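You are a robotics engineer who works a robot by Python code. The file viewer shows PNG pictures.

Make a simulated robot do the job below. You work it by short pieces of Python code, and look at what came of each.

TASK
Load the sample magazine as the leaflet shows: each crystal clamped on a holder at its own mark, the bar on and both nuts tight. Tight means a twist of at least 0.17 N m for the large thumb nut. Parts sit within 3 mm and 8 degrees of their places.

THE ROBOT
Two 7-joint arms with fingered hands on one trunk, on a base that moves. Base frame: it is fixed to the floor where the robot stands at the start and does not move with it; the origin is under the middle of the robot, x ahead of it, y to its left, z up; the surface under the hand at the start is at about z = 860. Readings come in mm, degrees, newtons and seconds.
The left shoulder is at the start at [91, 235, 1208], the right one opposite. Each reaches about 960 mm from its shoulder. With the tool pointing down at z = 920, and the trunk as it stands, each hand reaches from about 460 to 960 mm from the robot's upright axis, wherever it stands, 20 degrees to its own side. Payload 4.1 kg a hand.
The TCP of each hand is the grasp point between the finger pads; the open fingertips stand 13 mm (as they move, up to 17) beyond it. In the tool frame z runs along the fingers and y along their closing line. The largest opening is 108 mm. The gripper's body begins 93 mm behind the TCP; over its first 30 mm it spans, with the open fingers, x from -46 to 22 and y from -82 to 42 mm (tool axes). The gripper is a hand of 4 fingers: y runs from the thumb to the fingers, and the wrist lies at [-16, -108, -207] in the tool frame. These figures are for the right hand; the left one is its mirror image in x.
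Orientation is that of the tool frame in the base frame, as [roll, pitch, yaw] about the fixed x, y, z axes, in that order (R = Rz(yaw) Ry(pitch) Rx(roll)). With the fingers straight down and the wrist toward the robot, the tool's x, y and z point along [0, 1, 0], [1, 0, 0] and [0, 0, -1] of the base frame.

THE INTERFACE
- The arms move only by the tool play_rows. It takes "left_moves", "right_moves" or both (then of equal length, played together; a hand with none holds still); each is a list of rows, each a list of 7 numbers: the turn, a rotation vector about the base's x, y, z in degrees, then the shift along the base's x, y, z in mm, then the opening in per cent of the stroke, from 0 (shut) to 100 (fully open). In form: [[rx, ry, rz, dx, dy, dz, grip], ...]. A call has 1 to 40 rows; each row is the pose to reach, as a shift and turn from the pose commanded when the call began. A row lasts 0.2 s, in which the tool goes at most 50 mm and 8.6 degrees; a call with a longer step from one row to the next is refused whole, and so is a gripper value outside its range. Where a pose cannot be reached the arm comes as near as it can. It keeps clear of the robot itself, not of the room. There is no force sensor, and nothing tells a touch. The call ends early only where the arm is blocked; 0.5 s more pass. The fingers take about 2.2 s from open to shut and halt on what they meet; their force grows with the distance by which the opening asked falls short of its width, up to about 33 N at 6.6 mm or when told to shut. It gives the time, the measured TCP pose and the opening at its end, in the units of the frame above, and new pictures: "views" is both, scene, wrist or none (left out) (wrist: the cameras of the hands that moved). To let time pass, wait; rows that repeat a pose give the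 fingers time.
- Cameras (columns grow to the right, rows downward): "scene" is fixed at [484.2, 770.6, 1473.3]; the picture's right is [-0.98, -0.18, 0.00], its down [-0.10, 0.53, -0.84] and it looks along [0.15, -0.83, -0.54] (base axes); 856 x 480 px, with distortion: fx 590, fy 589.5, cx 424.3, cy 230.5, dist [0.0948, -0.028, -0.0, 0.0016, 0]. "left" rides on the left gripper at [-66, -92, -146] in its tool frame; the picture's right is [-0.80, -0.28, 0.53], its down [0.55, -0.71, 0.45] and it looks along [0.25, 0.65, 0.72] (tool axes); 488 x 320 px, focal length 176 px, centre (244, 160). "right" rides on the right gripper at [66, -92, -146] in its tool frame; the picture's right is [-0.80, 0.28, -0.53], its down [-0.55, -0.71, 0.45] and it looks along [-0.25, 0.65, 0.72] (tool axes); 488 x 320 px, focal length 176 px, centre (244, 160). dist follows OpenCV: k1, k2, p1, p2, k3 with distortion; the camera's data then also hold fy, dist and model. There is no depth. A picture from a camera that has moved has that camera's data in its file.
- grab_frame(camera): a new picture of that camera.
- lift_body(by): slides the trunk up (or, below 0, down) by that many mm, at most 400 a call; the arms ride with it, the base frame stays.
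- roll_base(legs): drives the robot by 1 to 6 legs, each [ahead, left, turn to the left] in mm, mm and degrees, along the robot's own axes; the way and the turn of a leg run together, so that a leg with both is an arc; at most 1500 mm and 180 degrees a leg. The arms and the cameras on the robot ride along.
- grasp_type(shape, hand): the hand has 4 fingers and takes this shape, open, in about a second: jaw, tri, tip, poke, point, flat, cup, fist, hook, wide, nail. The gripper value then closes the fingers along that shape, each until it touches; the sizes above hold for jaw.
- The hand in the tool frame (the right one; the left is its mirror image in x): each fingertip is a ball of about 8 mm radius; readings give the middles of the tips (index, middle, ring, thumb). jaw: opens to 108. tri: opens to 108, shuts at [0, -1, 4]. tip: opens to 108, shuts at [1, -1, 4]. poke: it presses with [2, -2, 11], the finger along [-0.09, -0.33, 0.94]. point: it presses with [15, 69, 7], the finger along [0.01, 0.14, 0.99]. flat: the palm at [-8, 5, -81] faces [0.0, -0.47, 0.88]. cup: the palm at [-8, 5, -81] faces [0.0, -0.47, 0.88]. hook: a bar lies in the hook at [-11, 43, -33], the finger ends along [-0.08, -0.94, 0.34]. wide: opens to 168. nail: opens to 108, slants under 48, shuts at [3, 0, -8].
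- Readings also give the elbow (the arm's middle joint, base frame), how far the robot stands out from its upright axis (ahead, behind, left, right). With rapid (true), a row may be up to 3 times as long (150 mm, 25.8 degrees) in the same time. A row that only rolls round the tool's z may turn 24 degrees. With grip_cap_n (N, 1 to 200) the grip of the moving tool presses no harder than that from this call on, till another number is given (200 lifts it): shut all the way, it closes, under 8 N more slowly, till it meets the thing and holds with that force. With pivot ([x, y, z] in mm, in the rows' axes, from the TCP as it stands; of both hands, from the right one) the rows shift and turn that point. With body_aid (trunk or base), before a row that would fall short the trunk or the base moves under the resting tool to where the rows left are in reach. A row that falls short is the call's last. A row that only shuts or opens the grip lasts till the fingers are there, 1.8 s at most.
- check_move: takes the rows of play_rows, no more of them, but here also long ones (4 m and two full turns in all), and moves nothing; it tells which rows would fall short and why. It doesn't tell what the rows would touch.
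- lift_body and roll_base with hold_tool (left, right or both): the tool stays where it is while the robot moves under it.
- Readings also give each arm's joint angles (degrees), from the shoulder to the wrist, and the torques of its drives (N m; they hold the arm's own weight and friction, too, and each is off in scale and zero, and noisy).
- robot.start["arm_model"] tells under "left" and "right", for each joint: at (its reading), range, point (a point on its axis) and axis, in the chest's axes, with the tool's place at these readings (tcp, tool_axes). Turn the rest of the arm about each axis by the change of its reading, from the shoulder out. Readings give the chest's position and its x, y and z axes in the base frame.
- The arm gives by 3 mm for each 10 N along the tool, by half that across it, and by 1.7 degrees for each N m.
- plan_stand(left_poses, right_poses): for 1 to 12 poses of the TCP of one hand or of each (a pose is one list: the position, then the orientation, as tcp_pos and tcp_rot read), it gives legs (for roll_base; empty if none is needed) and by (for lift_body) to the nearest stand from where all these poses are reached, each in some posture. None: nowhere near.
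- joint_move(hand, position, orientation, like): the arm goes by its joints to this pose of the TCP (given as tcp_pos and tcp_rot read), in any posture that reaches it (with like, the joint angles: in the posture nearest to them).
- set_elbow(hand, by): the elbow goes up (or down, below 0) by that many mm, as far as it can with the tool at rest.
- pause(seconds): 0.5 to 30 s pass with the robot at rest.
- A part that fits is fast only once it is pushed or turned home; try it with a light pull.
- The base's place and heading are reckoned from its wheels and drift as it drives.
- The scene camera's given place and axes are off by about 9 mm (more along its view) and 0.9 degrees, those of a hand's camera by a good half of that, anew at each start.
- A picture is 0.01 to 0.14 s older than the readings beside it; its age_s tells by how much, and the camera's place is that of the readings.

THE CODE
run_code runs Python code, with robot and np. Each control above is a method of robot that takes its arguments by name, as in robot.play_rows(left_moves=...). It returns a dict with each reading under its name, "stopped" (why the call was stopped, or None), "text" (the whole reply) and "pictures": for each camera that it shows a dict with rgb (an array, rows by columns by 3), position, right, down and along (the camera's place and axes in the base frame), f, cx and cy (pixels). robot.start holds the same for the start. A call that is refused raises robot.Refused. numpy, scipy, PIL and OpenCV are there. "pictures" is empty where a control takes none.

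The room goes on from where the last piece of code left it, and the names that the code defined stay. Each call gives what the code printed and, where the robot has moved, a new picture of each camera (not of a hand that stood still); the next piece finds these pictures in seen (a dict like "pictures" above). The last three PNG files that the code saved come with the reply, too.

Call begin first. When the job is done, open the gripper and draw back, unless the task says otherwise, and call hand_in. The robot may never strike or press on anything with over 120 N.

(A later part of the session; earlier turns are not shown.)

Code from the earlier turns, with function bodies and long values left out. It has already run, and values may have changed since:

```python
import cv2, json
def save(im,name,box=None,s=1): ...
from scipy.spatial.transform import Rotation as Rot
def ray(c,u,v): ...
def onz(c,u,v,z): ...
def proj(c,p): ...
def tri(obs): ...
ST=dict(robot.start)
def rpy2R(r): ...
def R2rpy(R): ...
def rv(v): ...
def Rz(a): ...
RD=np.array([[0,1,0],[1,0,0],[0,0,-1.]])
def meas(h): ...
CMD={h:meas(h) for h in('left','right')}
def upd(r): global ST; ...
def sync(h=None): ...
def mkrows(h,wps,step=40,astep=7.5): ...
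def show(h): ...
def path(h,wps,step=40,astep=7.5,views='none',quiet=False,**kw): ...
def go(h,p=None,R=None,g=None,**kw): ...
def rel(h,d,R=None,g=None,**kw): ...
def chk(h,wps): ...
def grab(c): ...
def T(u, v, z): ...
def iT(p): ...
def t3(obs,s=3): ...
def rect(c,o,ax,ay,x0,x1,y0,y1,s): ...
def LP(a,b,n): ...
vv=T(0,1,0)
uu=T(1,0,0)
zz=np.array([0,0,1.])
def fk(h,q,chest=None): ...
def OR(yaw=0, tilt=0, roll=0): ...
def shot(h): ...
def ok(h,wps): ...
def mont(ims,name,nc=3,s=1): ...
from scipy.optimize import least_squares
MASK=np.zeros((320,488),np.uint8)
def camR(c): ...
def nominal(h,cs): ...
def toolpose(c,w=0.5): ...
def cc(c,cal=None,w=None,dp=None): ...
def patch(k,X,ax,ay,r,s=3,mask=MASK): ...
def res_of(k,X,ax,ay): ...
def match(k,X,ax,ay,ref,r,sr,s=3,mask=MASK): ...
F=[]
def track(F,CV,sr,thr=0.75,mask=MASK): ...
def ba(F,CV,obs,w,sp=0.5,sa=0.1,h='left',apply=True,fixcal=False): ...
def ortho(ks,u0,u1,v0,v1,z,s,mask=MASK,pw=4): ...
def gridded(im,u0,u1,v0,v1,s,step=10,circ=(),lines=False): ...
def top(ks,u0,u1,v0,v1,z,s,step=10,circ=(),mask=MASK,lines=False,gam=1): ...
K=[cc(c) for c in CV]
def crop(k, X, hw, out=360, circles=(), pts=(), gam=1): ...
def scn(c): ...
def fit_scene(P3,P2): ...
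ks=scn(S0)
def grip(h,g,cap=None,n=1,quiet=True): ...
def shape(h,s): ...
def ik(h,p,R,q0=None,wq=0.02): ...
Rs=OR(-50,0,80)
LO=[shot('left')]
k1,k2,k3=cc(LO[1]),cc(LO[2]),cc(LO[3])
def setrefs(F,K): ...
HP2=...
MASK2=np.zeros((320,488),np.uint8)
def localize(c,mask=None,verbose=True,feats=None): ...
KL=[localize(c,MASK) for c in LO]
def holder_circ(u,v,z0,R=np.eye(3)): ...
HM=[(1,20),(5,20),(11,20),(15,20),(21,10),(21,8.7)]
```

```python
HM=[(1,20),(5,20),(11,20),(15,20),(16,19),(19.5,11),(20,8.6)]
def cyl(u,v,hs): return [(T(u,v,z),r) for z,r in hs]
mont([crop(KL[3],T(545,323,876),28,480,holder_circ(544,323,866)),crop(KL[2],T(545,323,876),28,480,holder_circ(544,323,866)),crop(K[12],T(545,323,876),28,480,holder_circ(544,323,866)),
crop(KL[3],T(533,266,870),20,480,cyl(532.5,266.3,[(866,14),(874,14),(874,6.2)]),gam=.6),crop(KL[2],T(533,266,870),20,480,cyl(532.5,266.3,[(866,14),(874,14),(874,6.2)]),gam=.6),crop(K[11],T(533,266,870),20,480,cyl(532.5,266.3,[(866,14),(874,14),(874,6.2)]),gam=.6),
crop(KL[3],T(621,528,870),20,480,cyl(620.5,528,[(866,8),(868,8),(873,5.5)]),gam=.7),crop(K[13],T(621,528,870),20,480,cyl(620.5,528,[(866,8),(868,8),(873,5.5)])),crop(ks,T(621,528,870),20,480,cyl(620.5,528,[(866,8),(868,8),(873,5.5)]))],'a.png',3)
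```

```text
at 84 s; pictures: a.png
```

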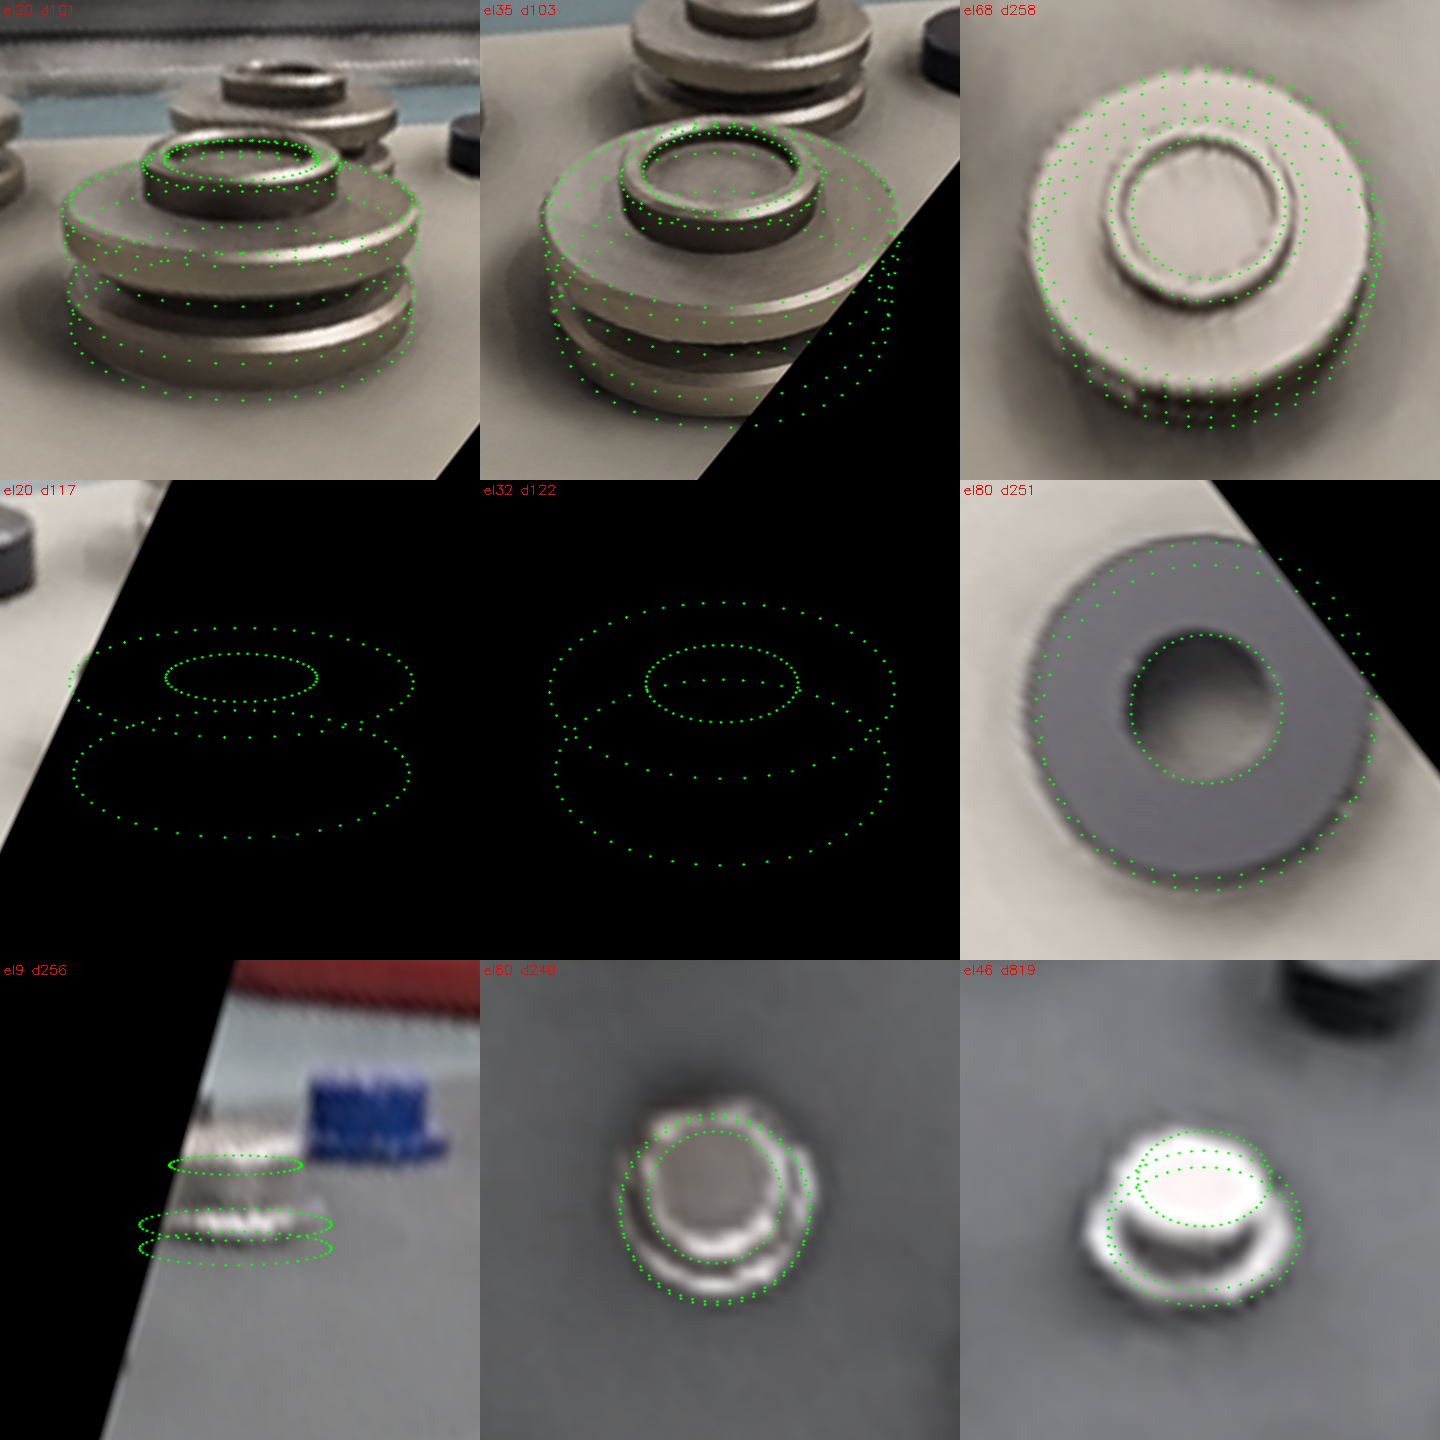

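```python
HM=[(1,20),(5,20),(11,20),(15,20),(16,19),(19.7,11),(20.5,8.6)]
Z0=866.5
OFF={'left':np.zeros(3),'right':np.zeros(3)}; AOFF={'left':np.zeros(3),'right':np.zeros(3)}
LAST={}
def look(h,verbose=True):
    c=shot(h); k=localize(c,verbose=False); k['raw']=c; LAST[h]=k
    OFF[h]=k['tp']-CMD[h][0]; AOFF[h]=np.degrees(Rot.from_matrix(k['tR']@CMD[h][1].T).as_rotvec())
    if verbose: print('look',h,'tcp',iT(k['tp']).round(2).tolist(),'rot',np.degrees(Rot.from_matrix(Rz(20)@k['tR']@RD.T).as_rotvec()).round(2).tolist(),'off',iT(OFF[h]),'nf',c['nf'],'dp',iT(c['dp'][:3]),'open',ST[h+'_opening'])
    return k
def mv(h,p,R=None,g=None,**kw):
    kw.setdefault('quiet',True)
    return go(h,np.array(p)-OFF[h],None if R is None else rv(-AOFF[h])@R,g,**kw)
def mvs(h,wps,**kw):
    kw.setdefault('quiet',True)
    return path(h,[(None if w[0] is None else np.array(w[0])-OFF[h],None if w[1] is None else rv(-AOFF[h])@w[1])+tuple(w[2:]) for w in wps],**kw)
def servo(h,p,R,tol=.35,n=3,step=20,verbose=True):
    for i in range(n):
        mv(h,p,R,step=step); k=look(h,False); e=iT(k['tp']-p); ae=np.degrees(Rot.from_matrix(k['tR']@R.T).as_rotvec())
        if verbose: print(' servo err',e.round(2).tolist(),'ang',ae.round(2).tolist(),'nf',k['raw']['nf'])
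        if np.abs(e).max()<tol: break
    return k
go('left',T(640,380,1010),Rs,step=20,quiet=True)
go('left',T(620,380,1000),OR(),quiet=True)
grip('left',49)
k=look('left')
PIN=np.array([1,-.6,3.5])
Hc=T(599.5,371.5,Z0)
k=servo('left',Hc+[0,0,13+25]-OR()@PIN,OR())
print(ST['left_joint angles'],ST['left_fingertips'])
mont([top([k],565,635,335,405,Z0+20.5,10,circ=[(599.5,371.5,8.6),(599.5,371.5,10.5)],mask=None),crop(k,Hc+[0,0,12],35,700,holder_circ(599.5,371.5,Z0))],'a.png',2)
```

```text
look left tcp [619.5, 380.95, 1000.7] rot [0.12, 0.07, -0.15] off [-0.5  1.   0.7] nf 12 dp [-0.2 -0.1 -0.6] open 51.5
 servo err [-1.14, 0.43, 0.45] ang [-0.27, 0.03, -0.21] nf 2
 servo err [0.91, -0.35, -0.6] ang [-0.14, 0.08, 0.33] nf 3
 servo err [0.42, -0.22, 0.21] ang [0.24, -0.15, -0.14] nf 2
[29.3, 45.0, -31.9, 126.1, 28.2, -92.9, 53.6] [[-0.4, 34.8, 4.6], [9.6, -3.9, -50.7], [26.9, -8.6, -59.5], [2.5, -34.6, 3.1]]
at 92 s; pictures: scene, left, a.png
```

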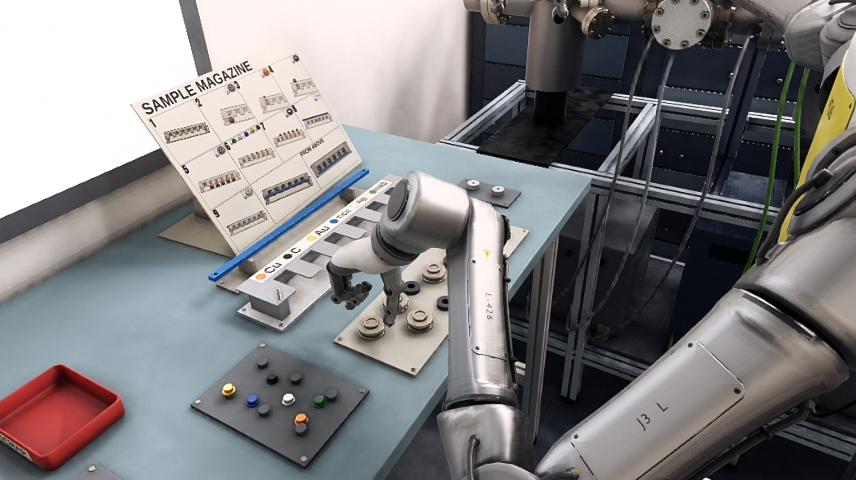

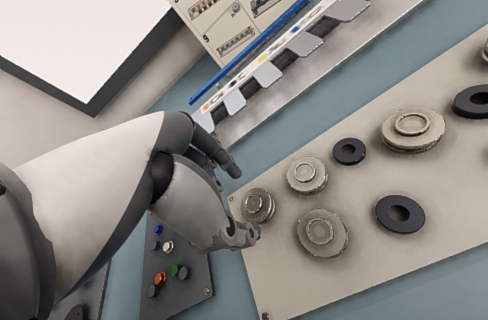

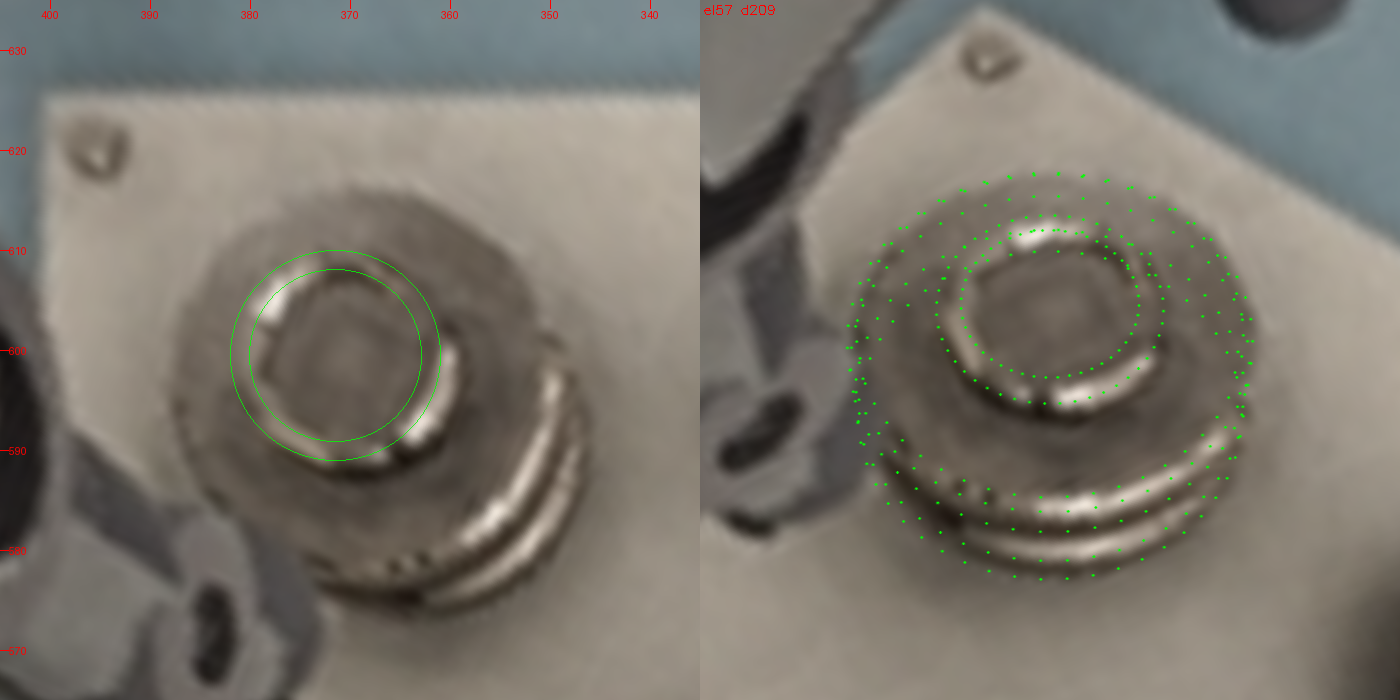

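```python
Hc=T(599.2,370.8,Z0)
k=servo('left',Hc+[0,0,13]-OR()@PIN,OR(),step=8,n=2,tol=.5)
ka=k; sa=scn(grab('scene'))
grip('left',0,cap=15,n=2,quiet=False)
kb=look('left'); sb=scn(grab('scene'))
def tips(k,h='left'): return [k['tp']+k['tR']@np.array(t) for t in ST[h+'_fingertips']]
print([iT(t) for t in tips(kb)])
hc=holder_circ(599.2,370.8,Z0)
mont([crop(ka,Hc+[0,0,12],40,600,hc),crop(kb,Hc+[0,0,12],40,600,hc),crop(sa,Hc+[0,0,20],50,600),crop(sb,Hc+[0,0,20],50,600,pts=tips(kb))],'a.png',2)
```

```text
servo err [-0.41, 0.17, -0.4] ang [0.22, -0.05, -0.05] nf 1
grip 0 36.4 [[0.5, 22.9, 3.5], [9.1, -4.2, -56.6], [27.6, -7.9, -64.5], [1.3, -27.1, 3.0]]
look left tcp [599.46, 370.09, 882.71] rot [0.17, 0.02, -0.05] off [-0.6  1.1  0.5] nf 1 dp [0. 0. 0.] open 36.4
[array([622.4, 370.6, 879.2]), array([595.3, 379. , 939.3]), array([591.6, 397.5, 947.3]), array([572.4, 371.4, 879.7])]
at 95 s; pictures: scene, left, a.png
```

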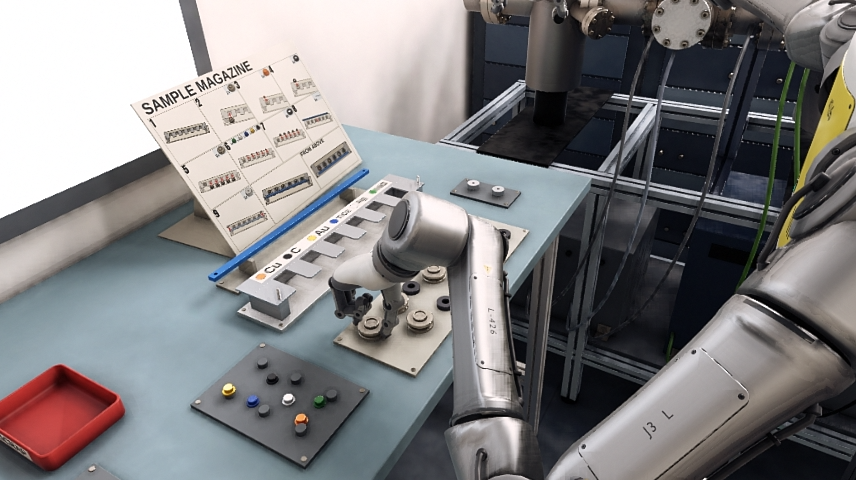

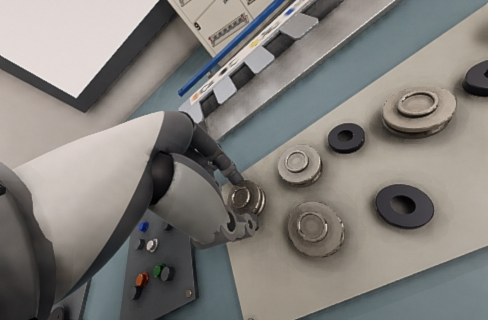

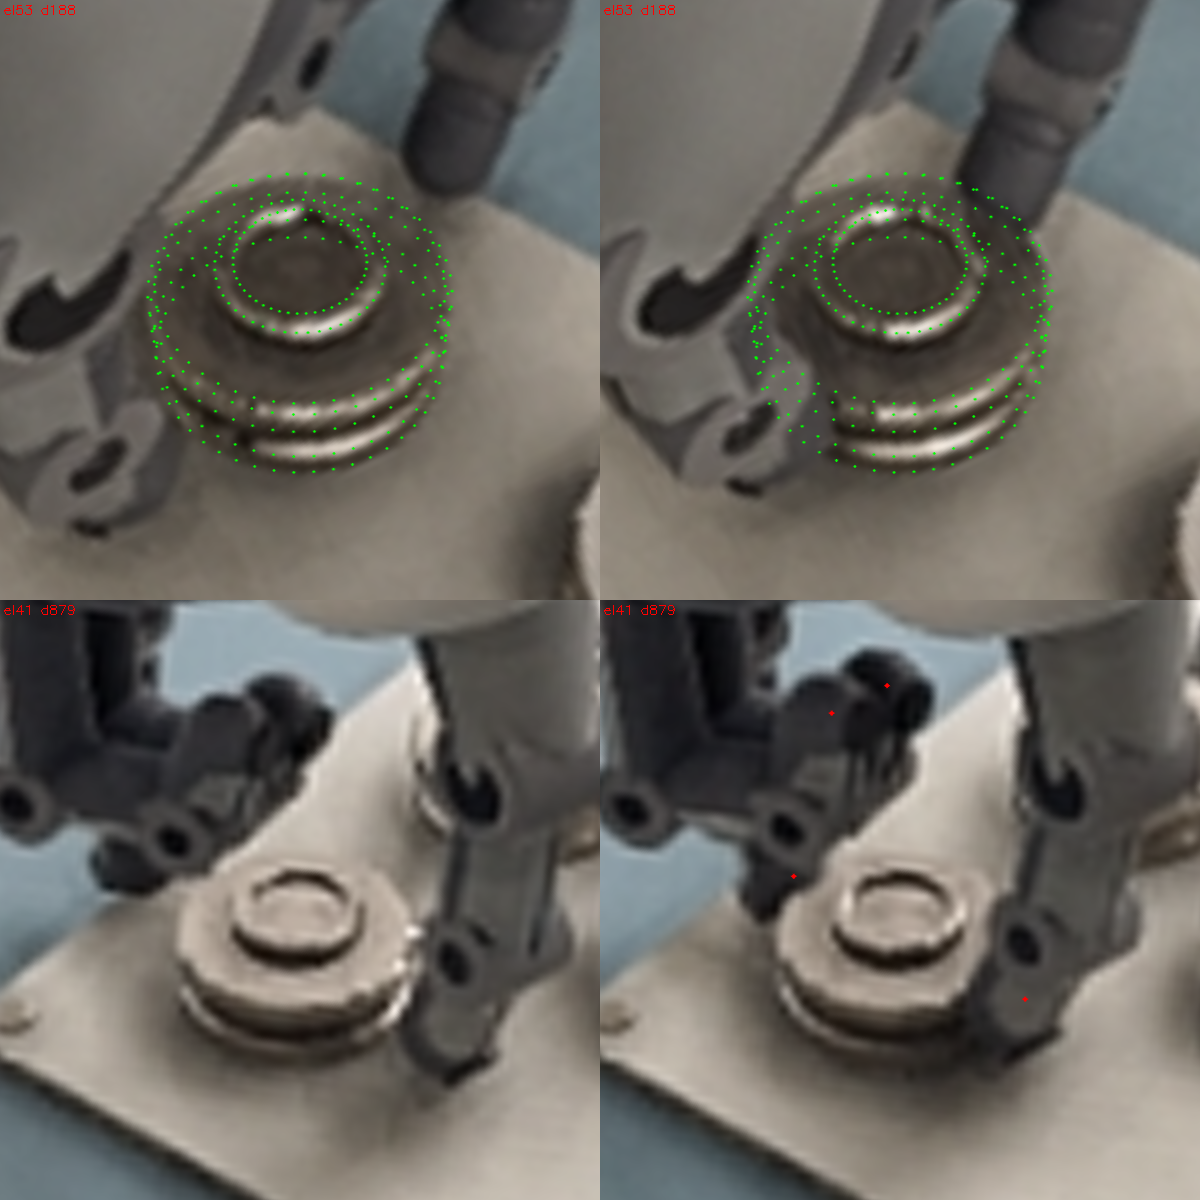

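```python
def totool(k,X): return k['tR'].T@(X-k['tp'])
def fromtool(k,x): return k['tp']+k['tR']@x
HIN=totool(kb,Hc); HR=kb['tR'].T   # holder base centre and axes in the tool frame
print(HIN)
def inhand_circ(k,x,Rin,model): 
    R=k['tR']@Rin; C=fromtool(k,x); return [(C+R[:,2]*h,r,R) for h,r in model]
def inhand_shift(k0,k1,x,Rin,h,r=13,sr=4):
    # shift of the part between two pictures, in its own top plane (tool frame)
    X0=fromtool(k0,x+Rin[:,2]*h); R0_=k0['tR']@Rin; X1=fromtool(k1,x+Rin[:,2]*h); R1=k1['tR']@Rin
    ref=patch(k0,X0,R0_[:,0],R0_[:,1],r,mask=None); m=match(k1,X1,R1[:,0],R1[:,1],ref,r,sr,mask=None)
    if m is None: return None
    o,d=ray(k1,*m[0]); Y=o+d*((X1-o)@R1[:,2])/(d@R1[:,2]); return (k1['tR'].T@(Y-X1)).round(2).tolist(),round(float(m[1]),2)
rel('left',[0,0,29],step=8)
kc=look('left'); sc_=scn(grab('scene')); print(ST['left_fingertips'])
print(inhand_shift(kb,kc,HIN,HR,20))
Hn=fromtool(kc,HIN); hc=inhand_circ(kc,HIN,HR,HM)
mont([crop(kb,Hc+[0,0,12],30,600),crop(kc,Hn+[0,0,12],30,600),crop(kc,Hn+[0,0,12],30,600,hc),crop(sc_,Hn+[0,0,12],35,600,hc)],'a.png',2)
```

```text
[ 0.7 -0.3 16.2]
left t=96 pos [690.7 141.5 911.1] rpy [-180.     0.    70.5] err [ 0.6  0.  -0.1] aerr [-0.  -0.   0.3] open 35.6 stopped None
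look left tcp [600.2, 370.33, 911.47] rot [0.09, -0.02, 0.37] off [0.1 1.3 0.2] nf 3 dp [0.2 0.  0.1] open 35.6
[[-1.4, 22.8, 4.7], [8.6, -3.1, -63.3], [27.0, -4.4, -70.5], [1.3, -27.1, 3.0]]
([-1.07, -0.01, -0.0], 0.93)
at 96 s; pictures: scene, left, a.png
```

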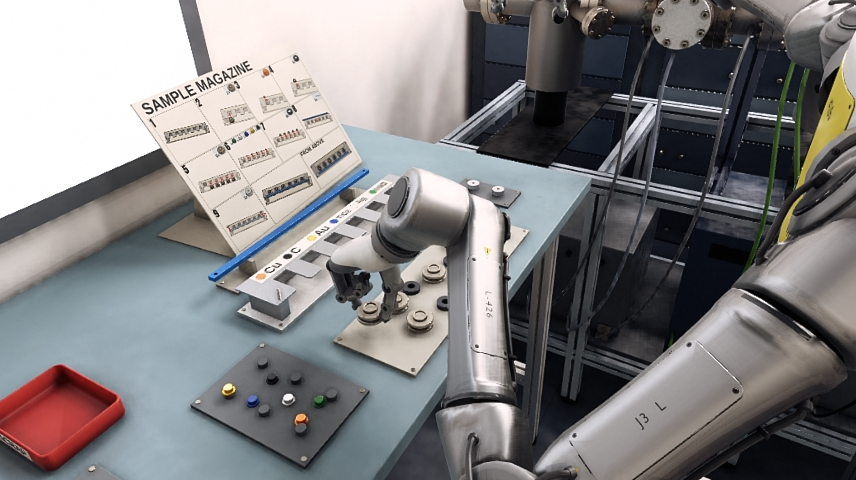

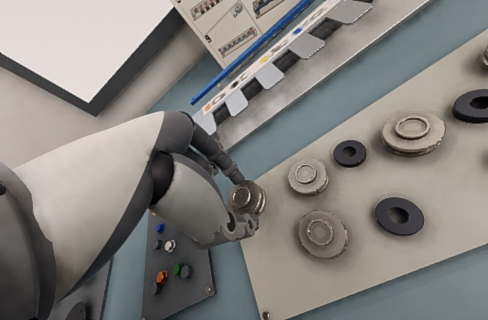

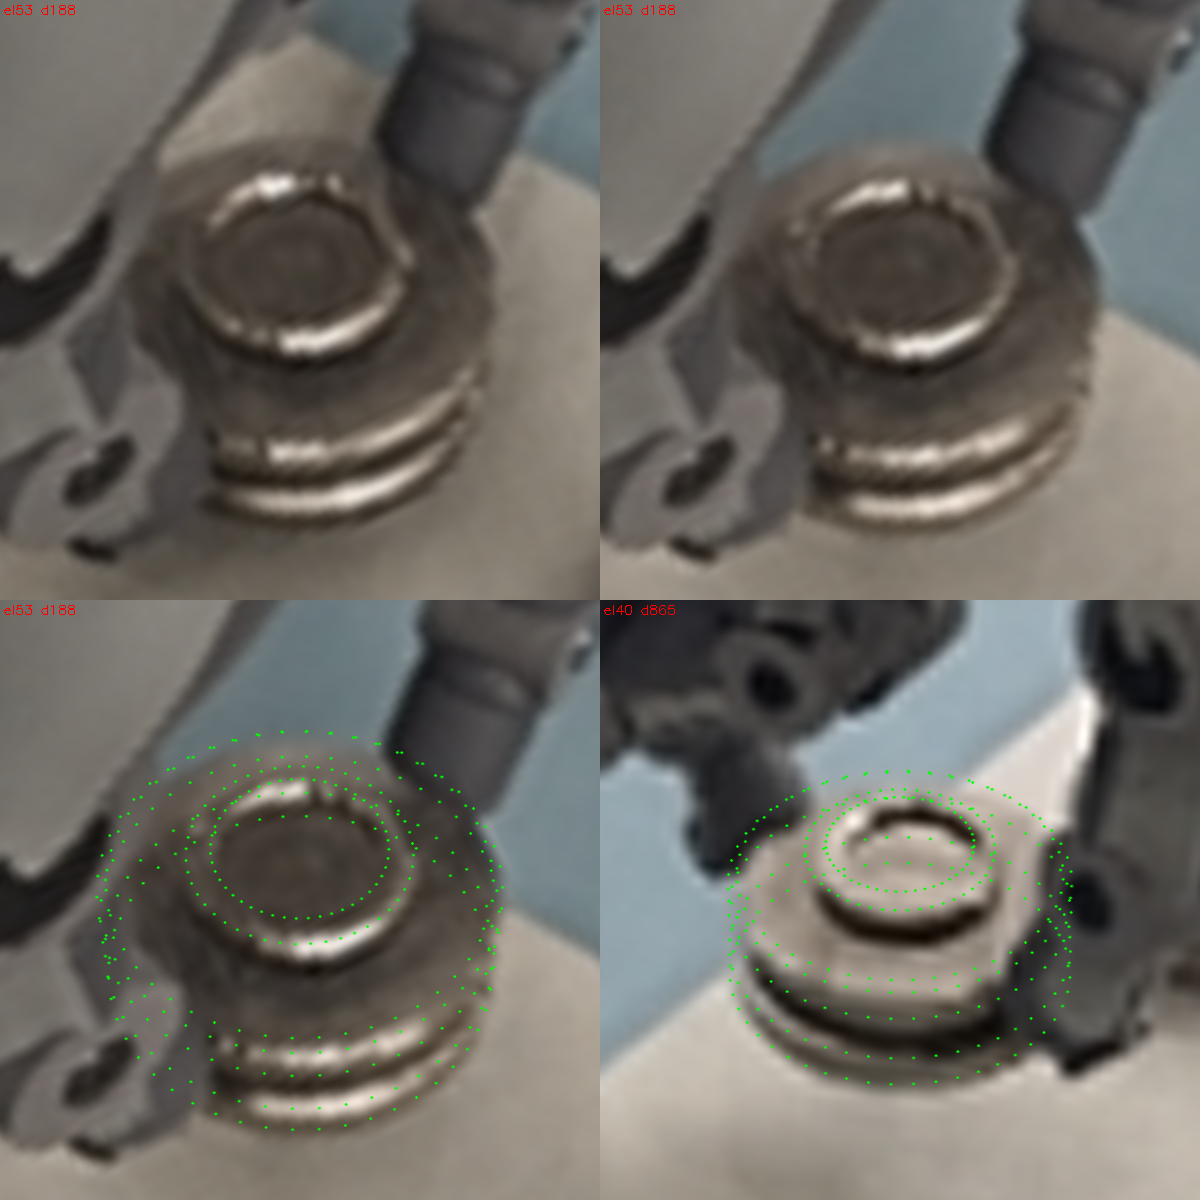

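```python
def follow(k0,X0,k1,X1,r=12,sr=4,n0=zz,n1=zz):
    m=match(k1,X1,-vv,uu,patch(k0,X0,-vv,uu,r,mask=None),r,sr,mask=None)
    return None if m is None else (k1,m[0][0],m[0][1],m[1])
B0=Hc+[0,0,20]; B1=fromtool(kc,HIN+HR[:,2]*20)
o=[follow(kb,B0,kc,B1),follow(sb,B0,sc_,B1)]; print([x[3] for x in o])
Y,e=tri([x[:3] for x in o]); print(iT(Y-B1).round(2).tolist(),e)
o=[follow(ka,B0,kb,B0),follow(sa,B0,sb,B0)]; print([x[3] for x in o])
Y,e=tri([x[:3] for x in o]); print(iT(Y-B0).round(2).tolist(),e)
mont([crop(sa,Hc+[0,0,12],30,480),crop(sb,Hc+[0,0,12],30,480),crop(sc_,Hn+[0,0,12],30,480),crop(sa,Hc+[0,0,12],30,480,holder_circ(599.2,370.8,Z0)),crop(sb,Hc+[0,0,12],30,480,holder_circ(599.2,370.8,Z0)),crop(sc_,Hn+[0,0,12],30,480,hc)],'a.png',3)
```

```text
[np.float32(0.93190557), np.float32(0.86971414)]
[-0.8, -1.31, 0.17] [array([0.3, 0.4]), array([-0.3, -0.2])]
[np.float32(0.9482688), np.float32(0.9151615)]
[-0.36, 0.24, 0.09] [array([0., 0.]), array([-0., -0.])]
at 96 s; pictures: a.png
```

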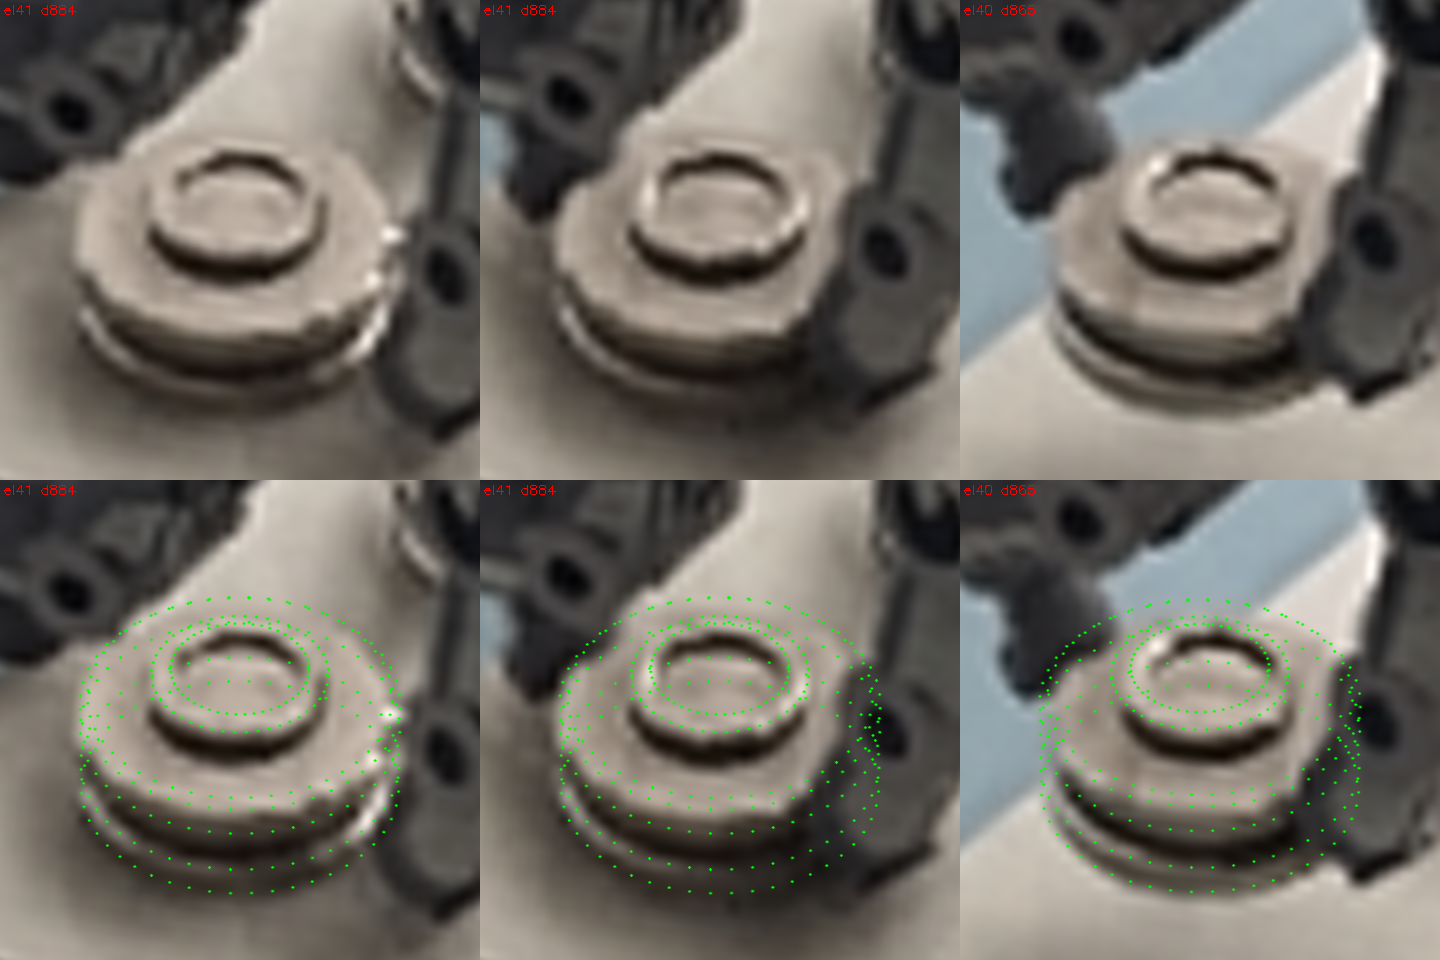

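```python
SLOTV=[362.8,300.8,238.9,176.9,114.9,52.9]
HIN1=HIN+np.array([-1.1,0,0])
Rh=HR.T  # tool orientation that keeps the holder level
def tcp_for(X,x,R): return X-R@x
k=servo('left',tcp_for(T(704,SLOTV[0],895),HIN1,Rh),Rh,tol=.3)
sd=scn(grab('scene')); print(ST['left_fingertips'], inhand_shift(kb,k,HIN,HR,20))
Hn=fromtool(k,HIN1); hc=inhand_circ(k,HIN1,HR,HM); B1=fromtool(k,HIN1+HR[:,2]*20)
o=[follow(kb,B0,k,B1),follow(sb,B0,sd,B1)]; print([x[3] for x in o if x])
if all(o): Y,e=tri([x[:3] for x in o]); print(iT(Y-[0,0,20]).round(2).tolist(),e)
mont([crop(k,Hn+T(12,0,12),45,700),crop(sd,Hn+T(12,0,12),45,700)],'a.png',2)
```

```text
servo err [-0.15, -0.54, -1.09] ang [-0.05, 0.25, -0.21] nf 10
 servo err [-0.16, 0.3, 1.03] ang [-0.03, -0.32, -0.21] nf 10
 servo err [-0.41, 0.34, 0.51] ang [0.06, -0.27, 0.31] nf 10
[[-1.4, 22.8, 4.7], [8.6, -3.1, -63.3], [27.0, -4.4, -70.5], [1.3, -27.1, 3.0]] ([-1.05, -0.2, -0.0], 0.85)
[np.float32(0.86669034), np.float32(0.75164247)]
[703.01, 363.14, 895.13] [array([0.4, 0.4]), array([-0.3, -0.2])]
at 99 s; pictures: scene, left, a.png
```

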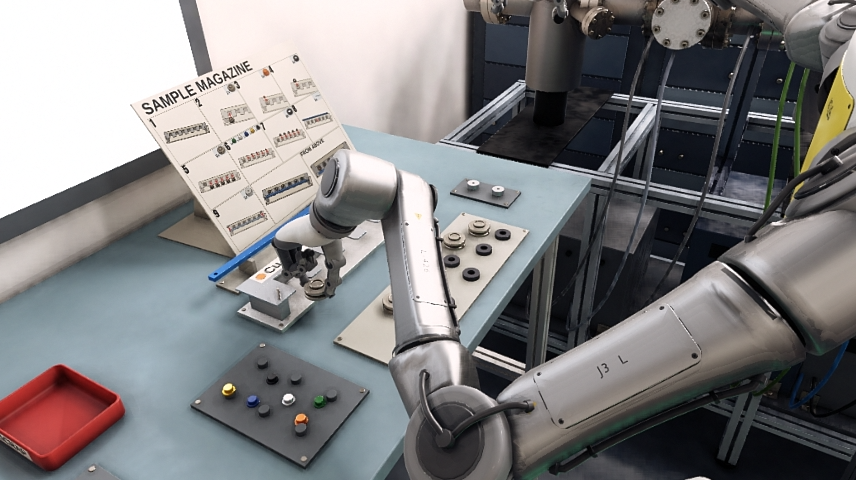

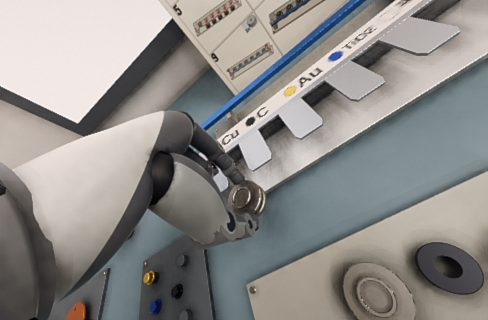

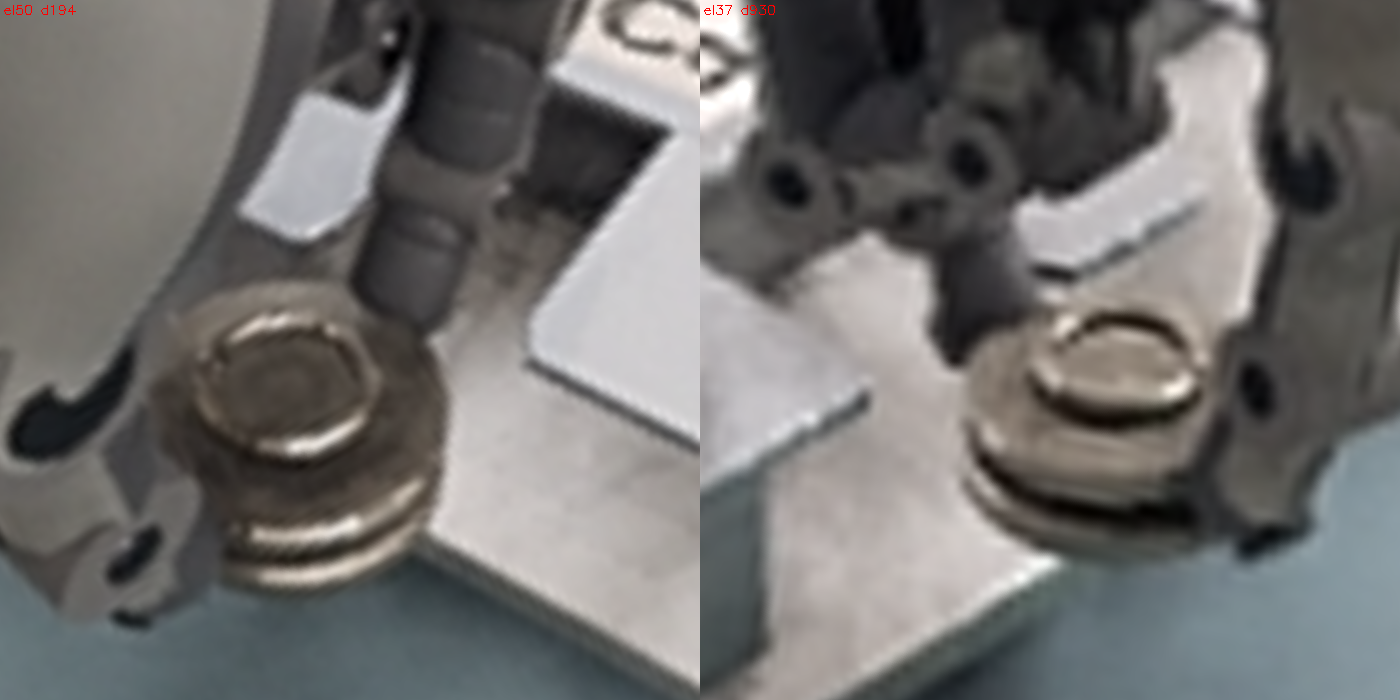

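```python
ims=[]
for u in (719,729,741):
    k=servo('left',tcp_for(T(u,SLOTV[0],895),HIN1,Rh),Rh,tol=.7,n=2 if u==719 else 1,step=4)
    sh=inhand_shift(kb,k,HIN,HR,20); print(u,sh,ST['left_fingertips'][0],ST['left_fingertips'][3],ST['left_opening'])
    sd=scn(grab('scene')); Hn=fromtool(k,HIN1)
    ims+=[crop(k,Hn+T(5,0,12),40,480),crop(sd,Hn+T(5,0,12),40,480)]
    if sh is None or abs(sh[0][1])>1.5 or iT(Hn)[0]<u-2: print('resistance'); break
mont(ims[0::2]+ims[1::2],'a.png',len(ims)//2)
```

```text
servo err [0.57, -1.01, -0.58] ang [0.14, 0.39, -0.24] nf 10
 servo err [-0.16, 0.14, 0.03] ang [-0.23, -0.22, 0.29] nf 10
719 ([-1.23, 0.11, -0.0], 0.88) [-1.4, 22.8, 4.7] [1.3, -27.1, 3.0] 34.9
 servo err [0.39, 0.1, -0.25] ang [-0.24, -0.11, -0.26] nf 10
729 ([-1.0, -0.18, -0.0], 0.87) [-1.4, 22.8, 4.7] [1.3, -27.1, 3.0] 34.9
 servo err [0.13, 0.01, 0.23] ang [0.36, 0.15, 0.24] nf 10
741 ([-0.96, 0.04, -0.0], 0.88) [0.5, 24.4, 3.6] [1.9, -25.7, 2.6] 34.2
at 103 s; pictures: scene, left, a.png
```

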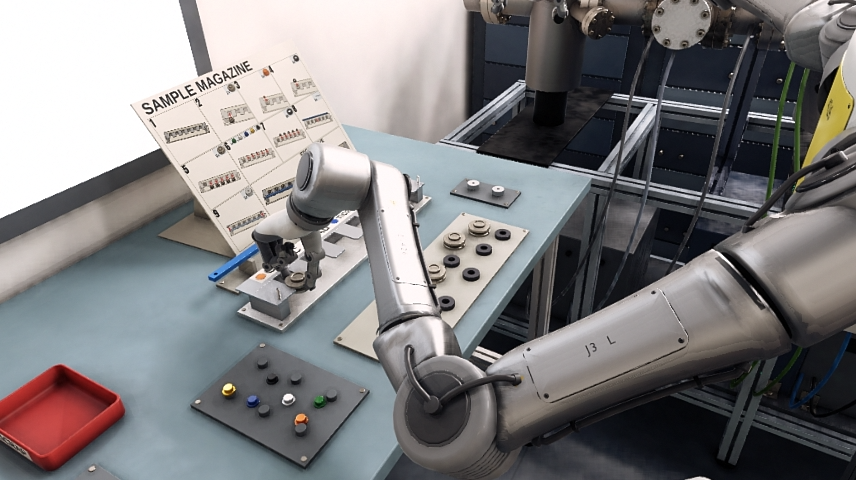

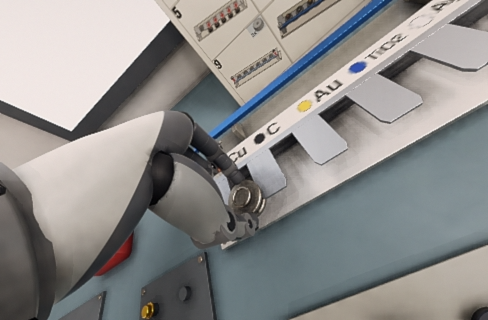

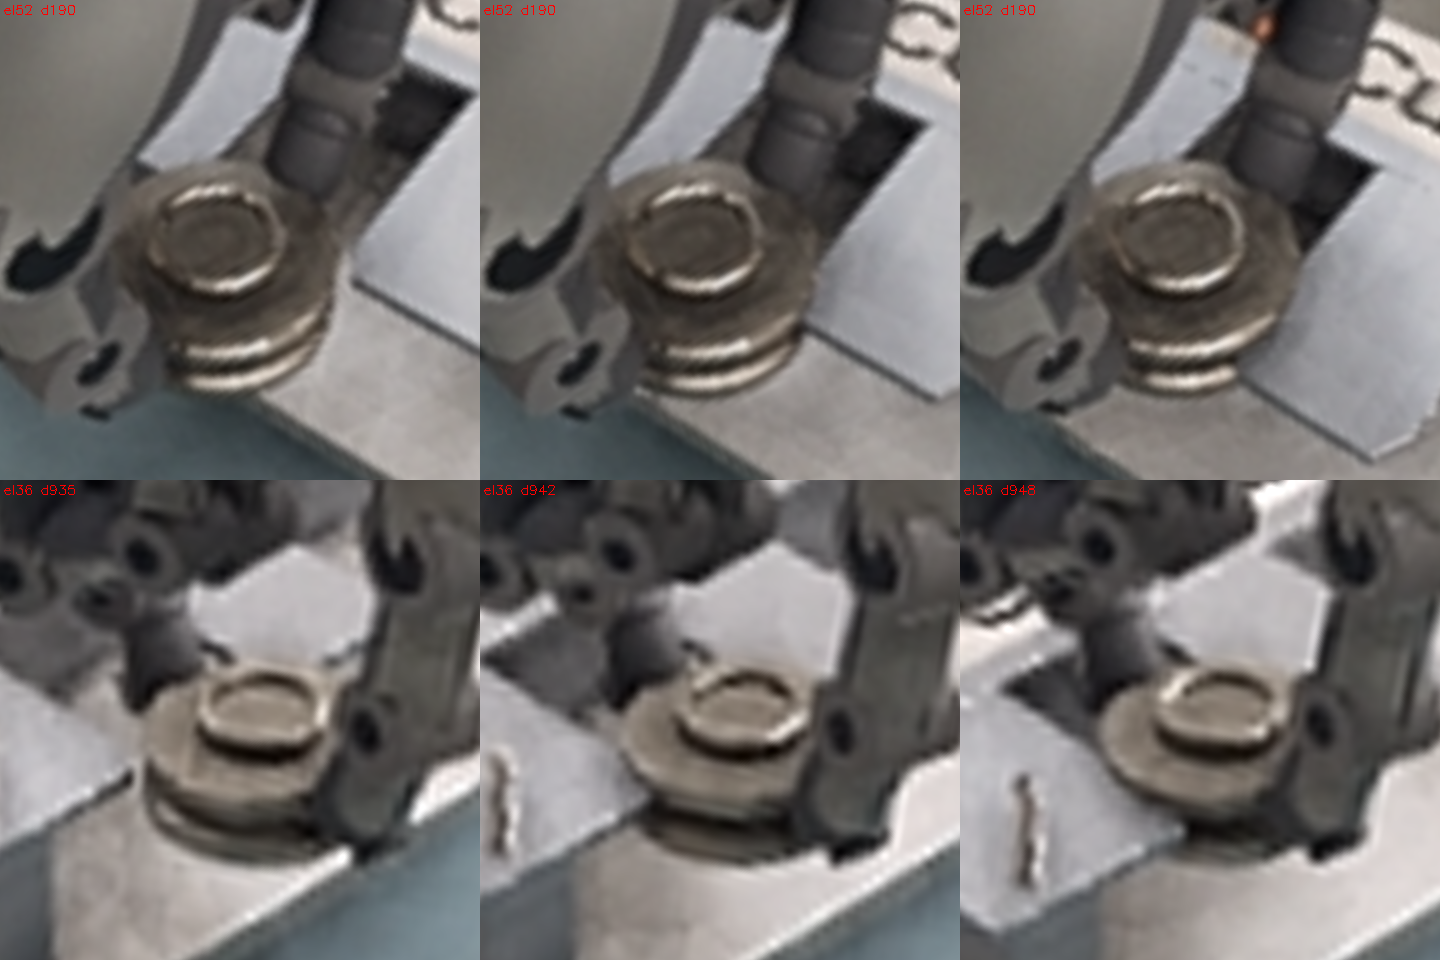

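```python
grip('left',41,n=2,quiet=False)
k=look('left'); TH=np.array([1.8,-30.5,3.0])
print('thumb',iT(fromtool(k,TH)),'index',iT(fromtool(k,np.array(ST['left_fingertips'][0]))))
Rp=OR(0,12)
th0=iT(fromtool(k,TH))
mv('left',tcp_for(T(th0[0]-1,SLOTV[0],908),TH,Rp),Rp,astep=4)
ims=[]
for u in (728,737.5):
    k=servo('left',tcp_for(T(u,SLOTV[0],908),TH,Rp),Rp,n=1,step=4)
    sd=scn(grab('scene')); X=T(u+26.8,SLOTV[0],894.5)
    print(ST['left_fingertips'][3])
    o=follow(kb,B0,k,X+[0,0,20],r=11)
    if o: print('holder at',iT(onz(k,o[1],o[2],914.5)),o[3])
    ims+=[crop(k,X+T(0,0,12),40,600,holder_circ(765,SLOTV[0],894.5)[3:]),crop(sd,X+T(0,0,12),40,600)]
mont(ims,'a.png',2)
```

```text
grip 41 44.8 [[-0.1, 29.6, 5.5], [8.9, -4.2, -52.0], [27.3, -7.6, -59.6], [2.9, -30.8, 2.9]]
look left tcp [741.28, 363.12, 911.44] rot [0.43, 0.22, 0.19] off [0.2 0.6 0.1] nf 10 dp [ 0.8 -0.  -0. ] open 44.8
thumb [710.8 364.8 908.6] index [770.9 363.2 905.8]
 servo err [-0.29, -0.08, 0.22] ang [-0.09, 0.38, -0.07] nf 13
[2.5, -29.4, 3.2]
holder at [756.7 362.5 914.5] 0.76257604
 servo err [-0.13, 0.03, 0.02] ang [0.09, -0.09, -0.04] nf 12
[2.6, -30.9, 3.3]
holder at [765.1 362.4 914.5] 0.75951475
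at 109 s; pictures: scene, left, a.png
```

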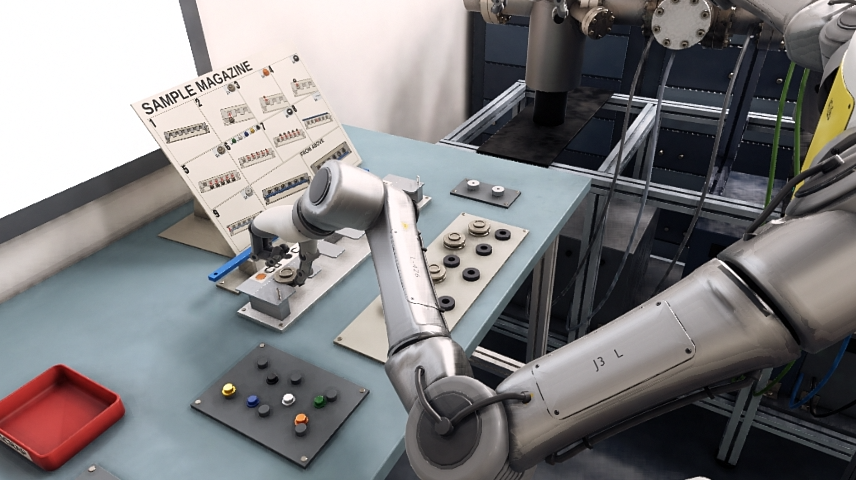

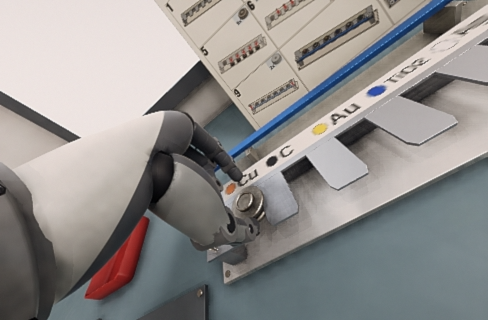

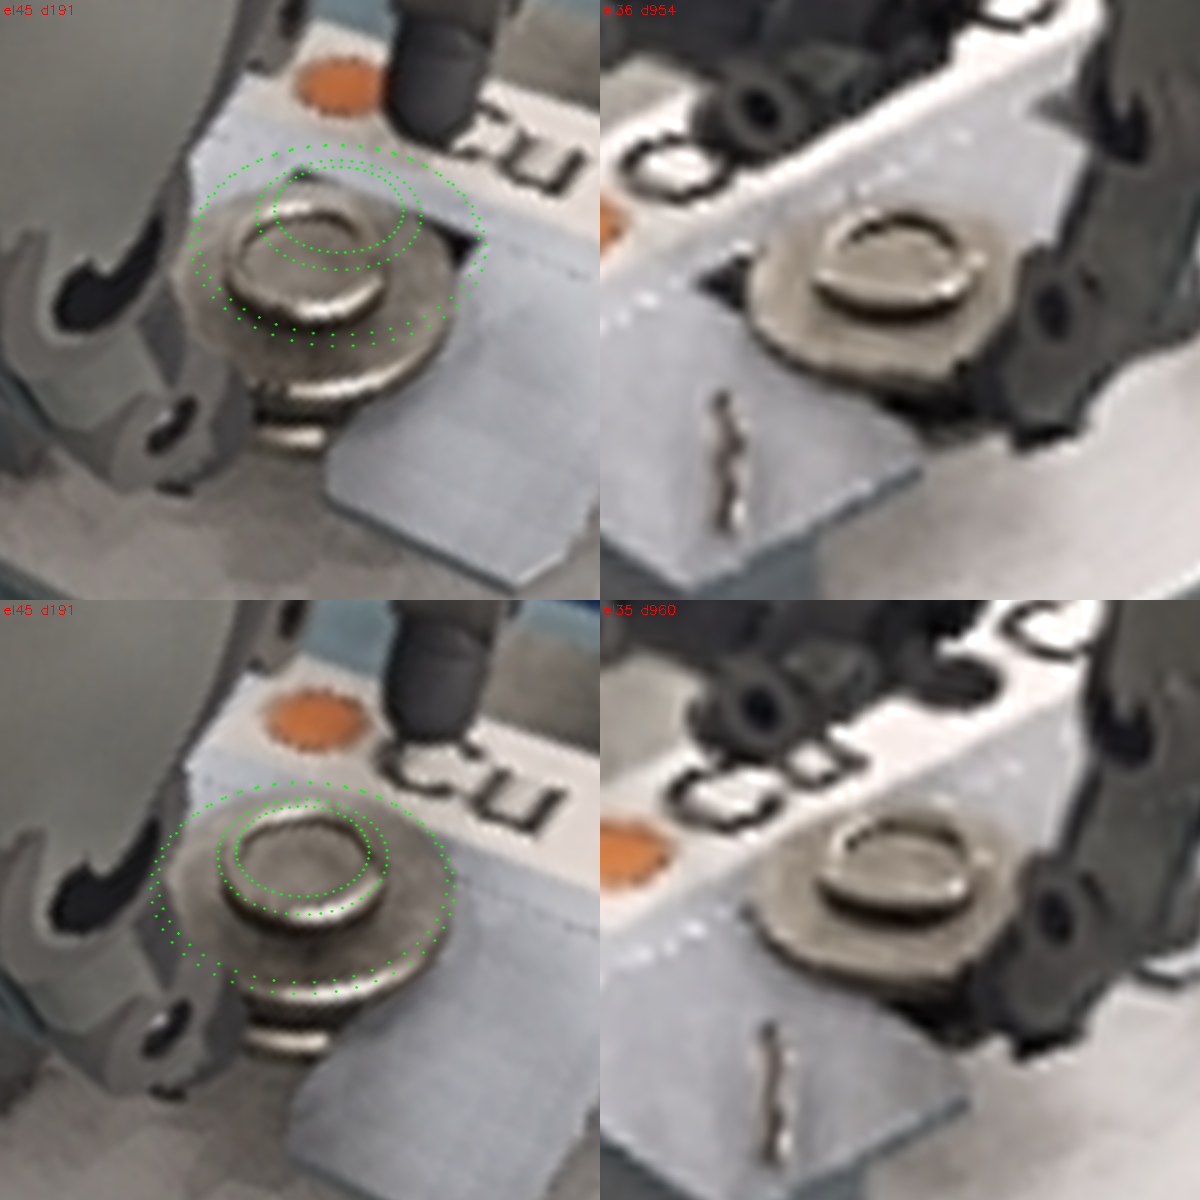

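```python
k=servo('left',tcp_for(T(739.2,SLOTV[0],908),TH,Rp),Rp,n=1,step=4)
X=T(765,SLOTV[0],894.5); o=follow(kb,B0,k,X+[0,0,20],r=11); print('holder at',iT(onz(k,o[1],o[2],914.5)),o[3])
mvs('left',[(tcp_for(T(733,SLOTV[0],909),TH,Rp),Rp,None,5),(tcp_for(T(730,SLOTV[0],945),TH,Rp),Rp,None,15),(T(760,SLOTV[0]+15,950),OR())])
kh=look('left'); sd=scn(grab('scene'))
ims=[crop(kh,X+T(0,0,12),35,600,holder_circ(765,SLOTV[0],894.5)[3:]),crop(sd,X+T(0,0,12),35,600,holder_circ(765,SLOTV[0],894.5)[3:])]
mv('left',T(620,570,935),OR()); kq=look('left')
ims+=[top([kq],560,660,480,580,875.5,6,mask=None),top([kq],560,660,480,580,867,6,mask=None)]
mont(ims,'a.png',2)
```

```text
servo err [0.13, 0.24, 0.1] ang [0.08, -0.08, -0.04] nf 12
holder at [765.8 362.6 914.5] 0.7246394
look left tcp [760.26, 377.25, 949.06] rot [-0.36, -0.11, -0.09] off [ 0.2  0.2 -0.5] nf 11 dp [-0.1 -0.9 -0.3] open 43.2
look left tcp [618.84, 570.76, 935.87] rot [0.25, 0.05, -0.0] off [-1.   1.   0.4] nf 3 dp [ 0.2 -0.3 -0.2] open 43.2
at 114 s; pictures: scene, left, a.png
```

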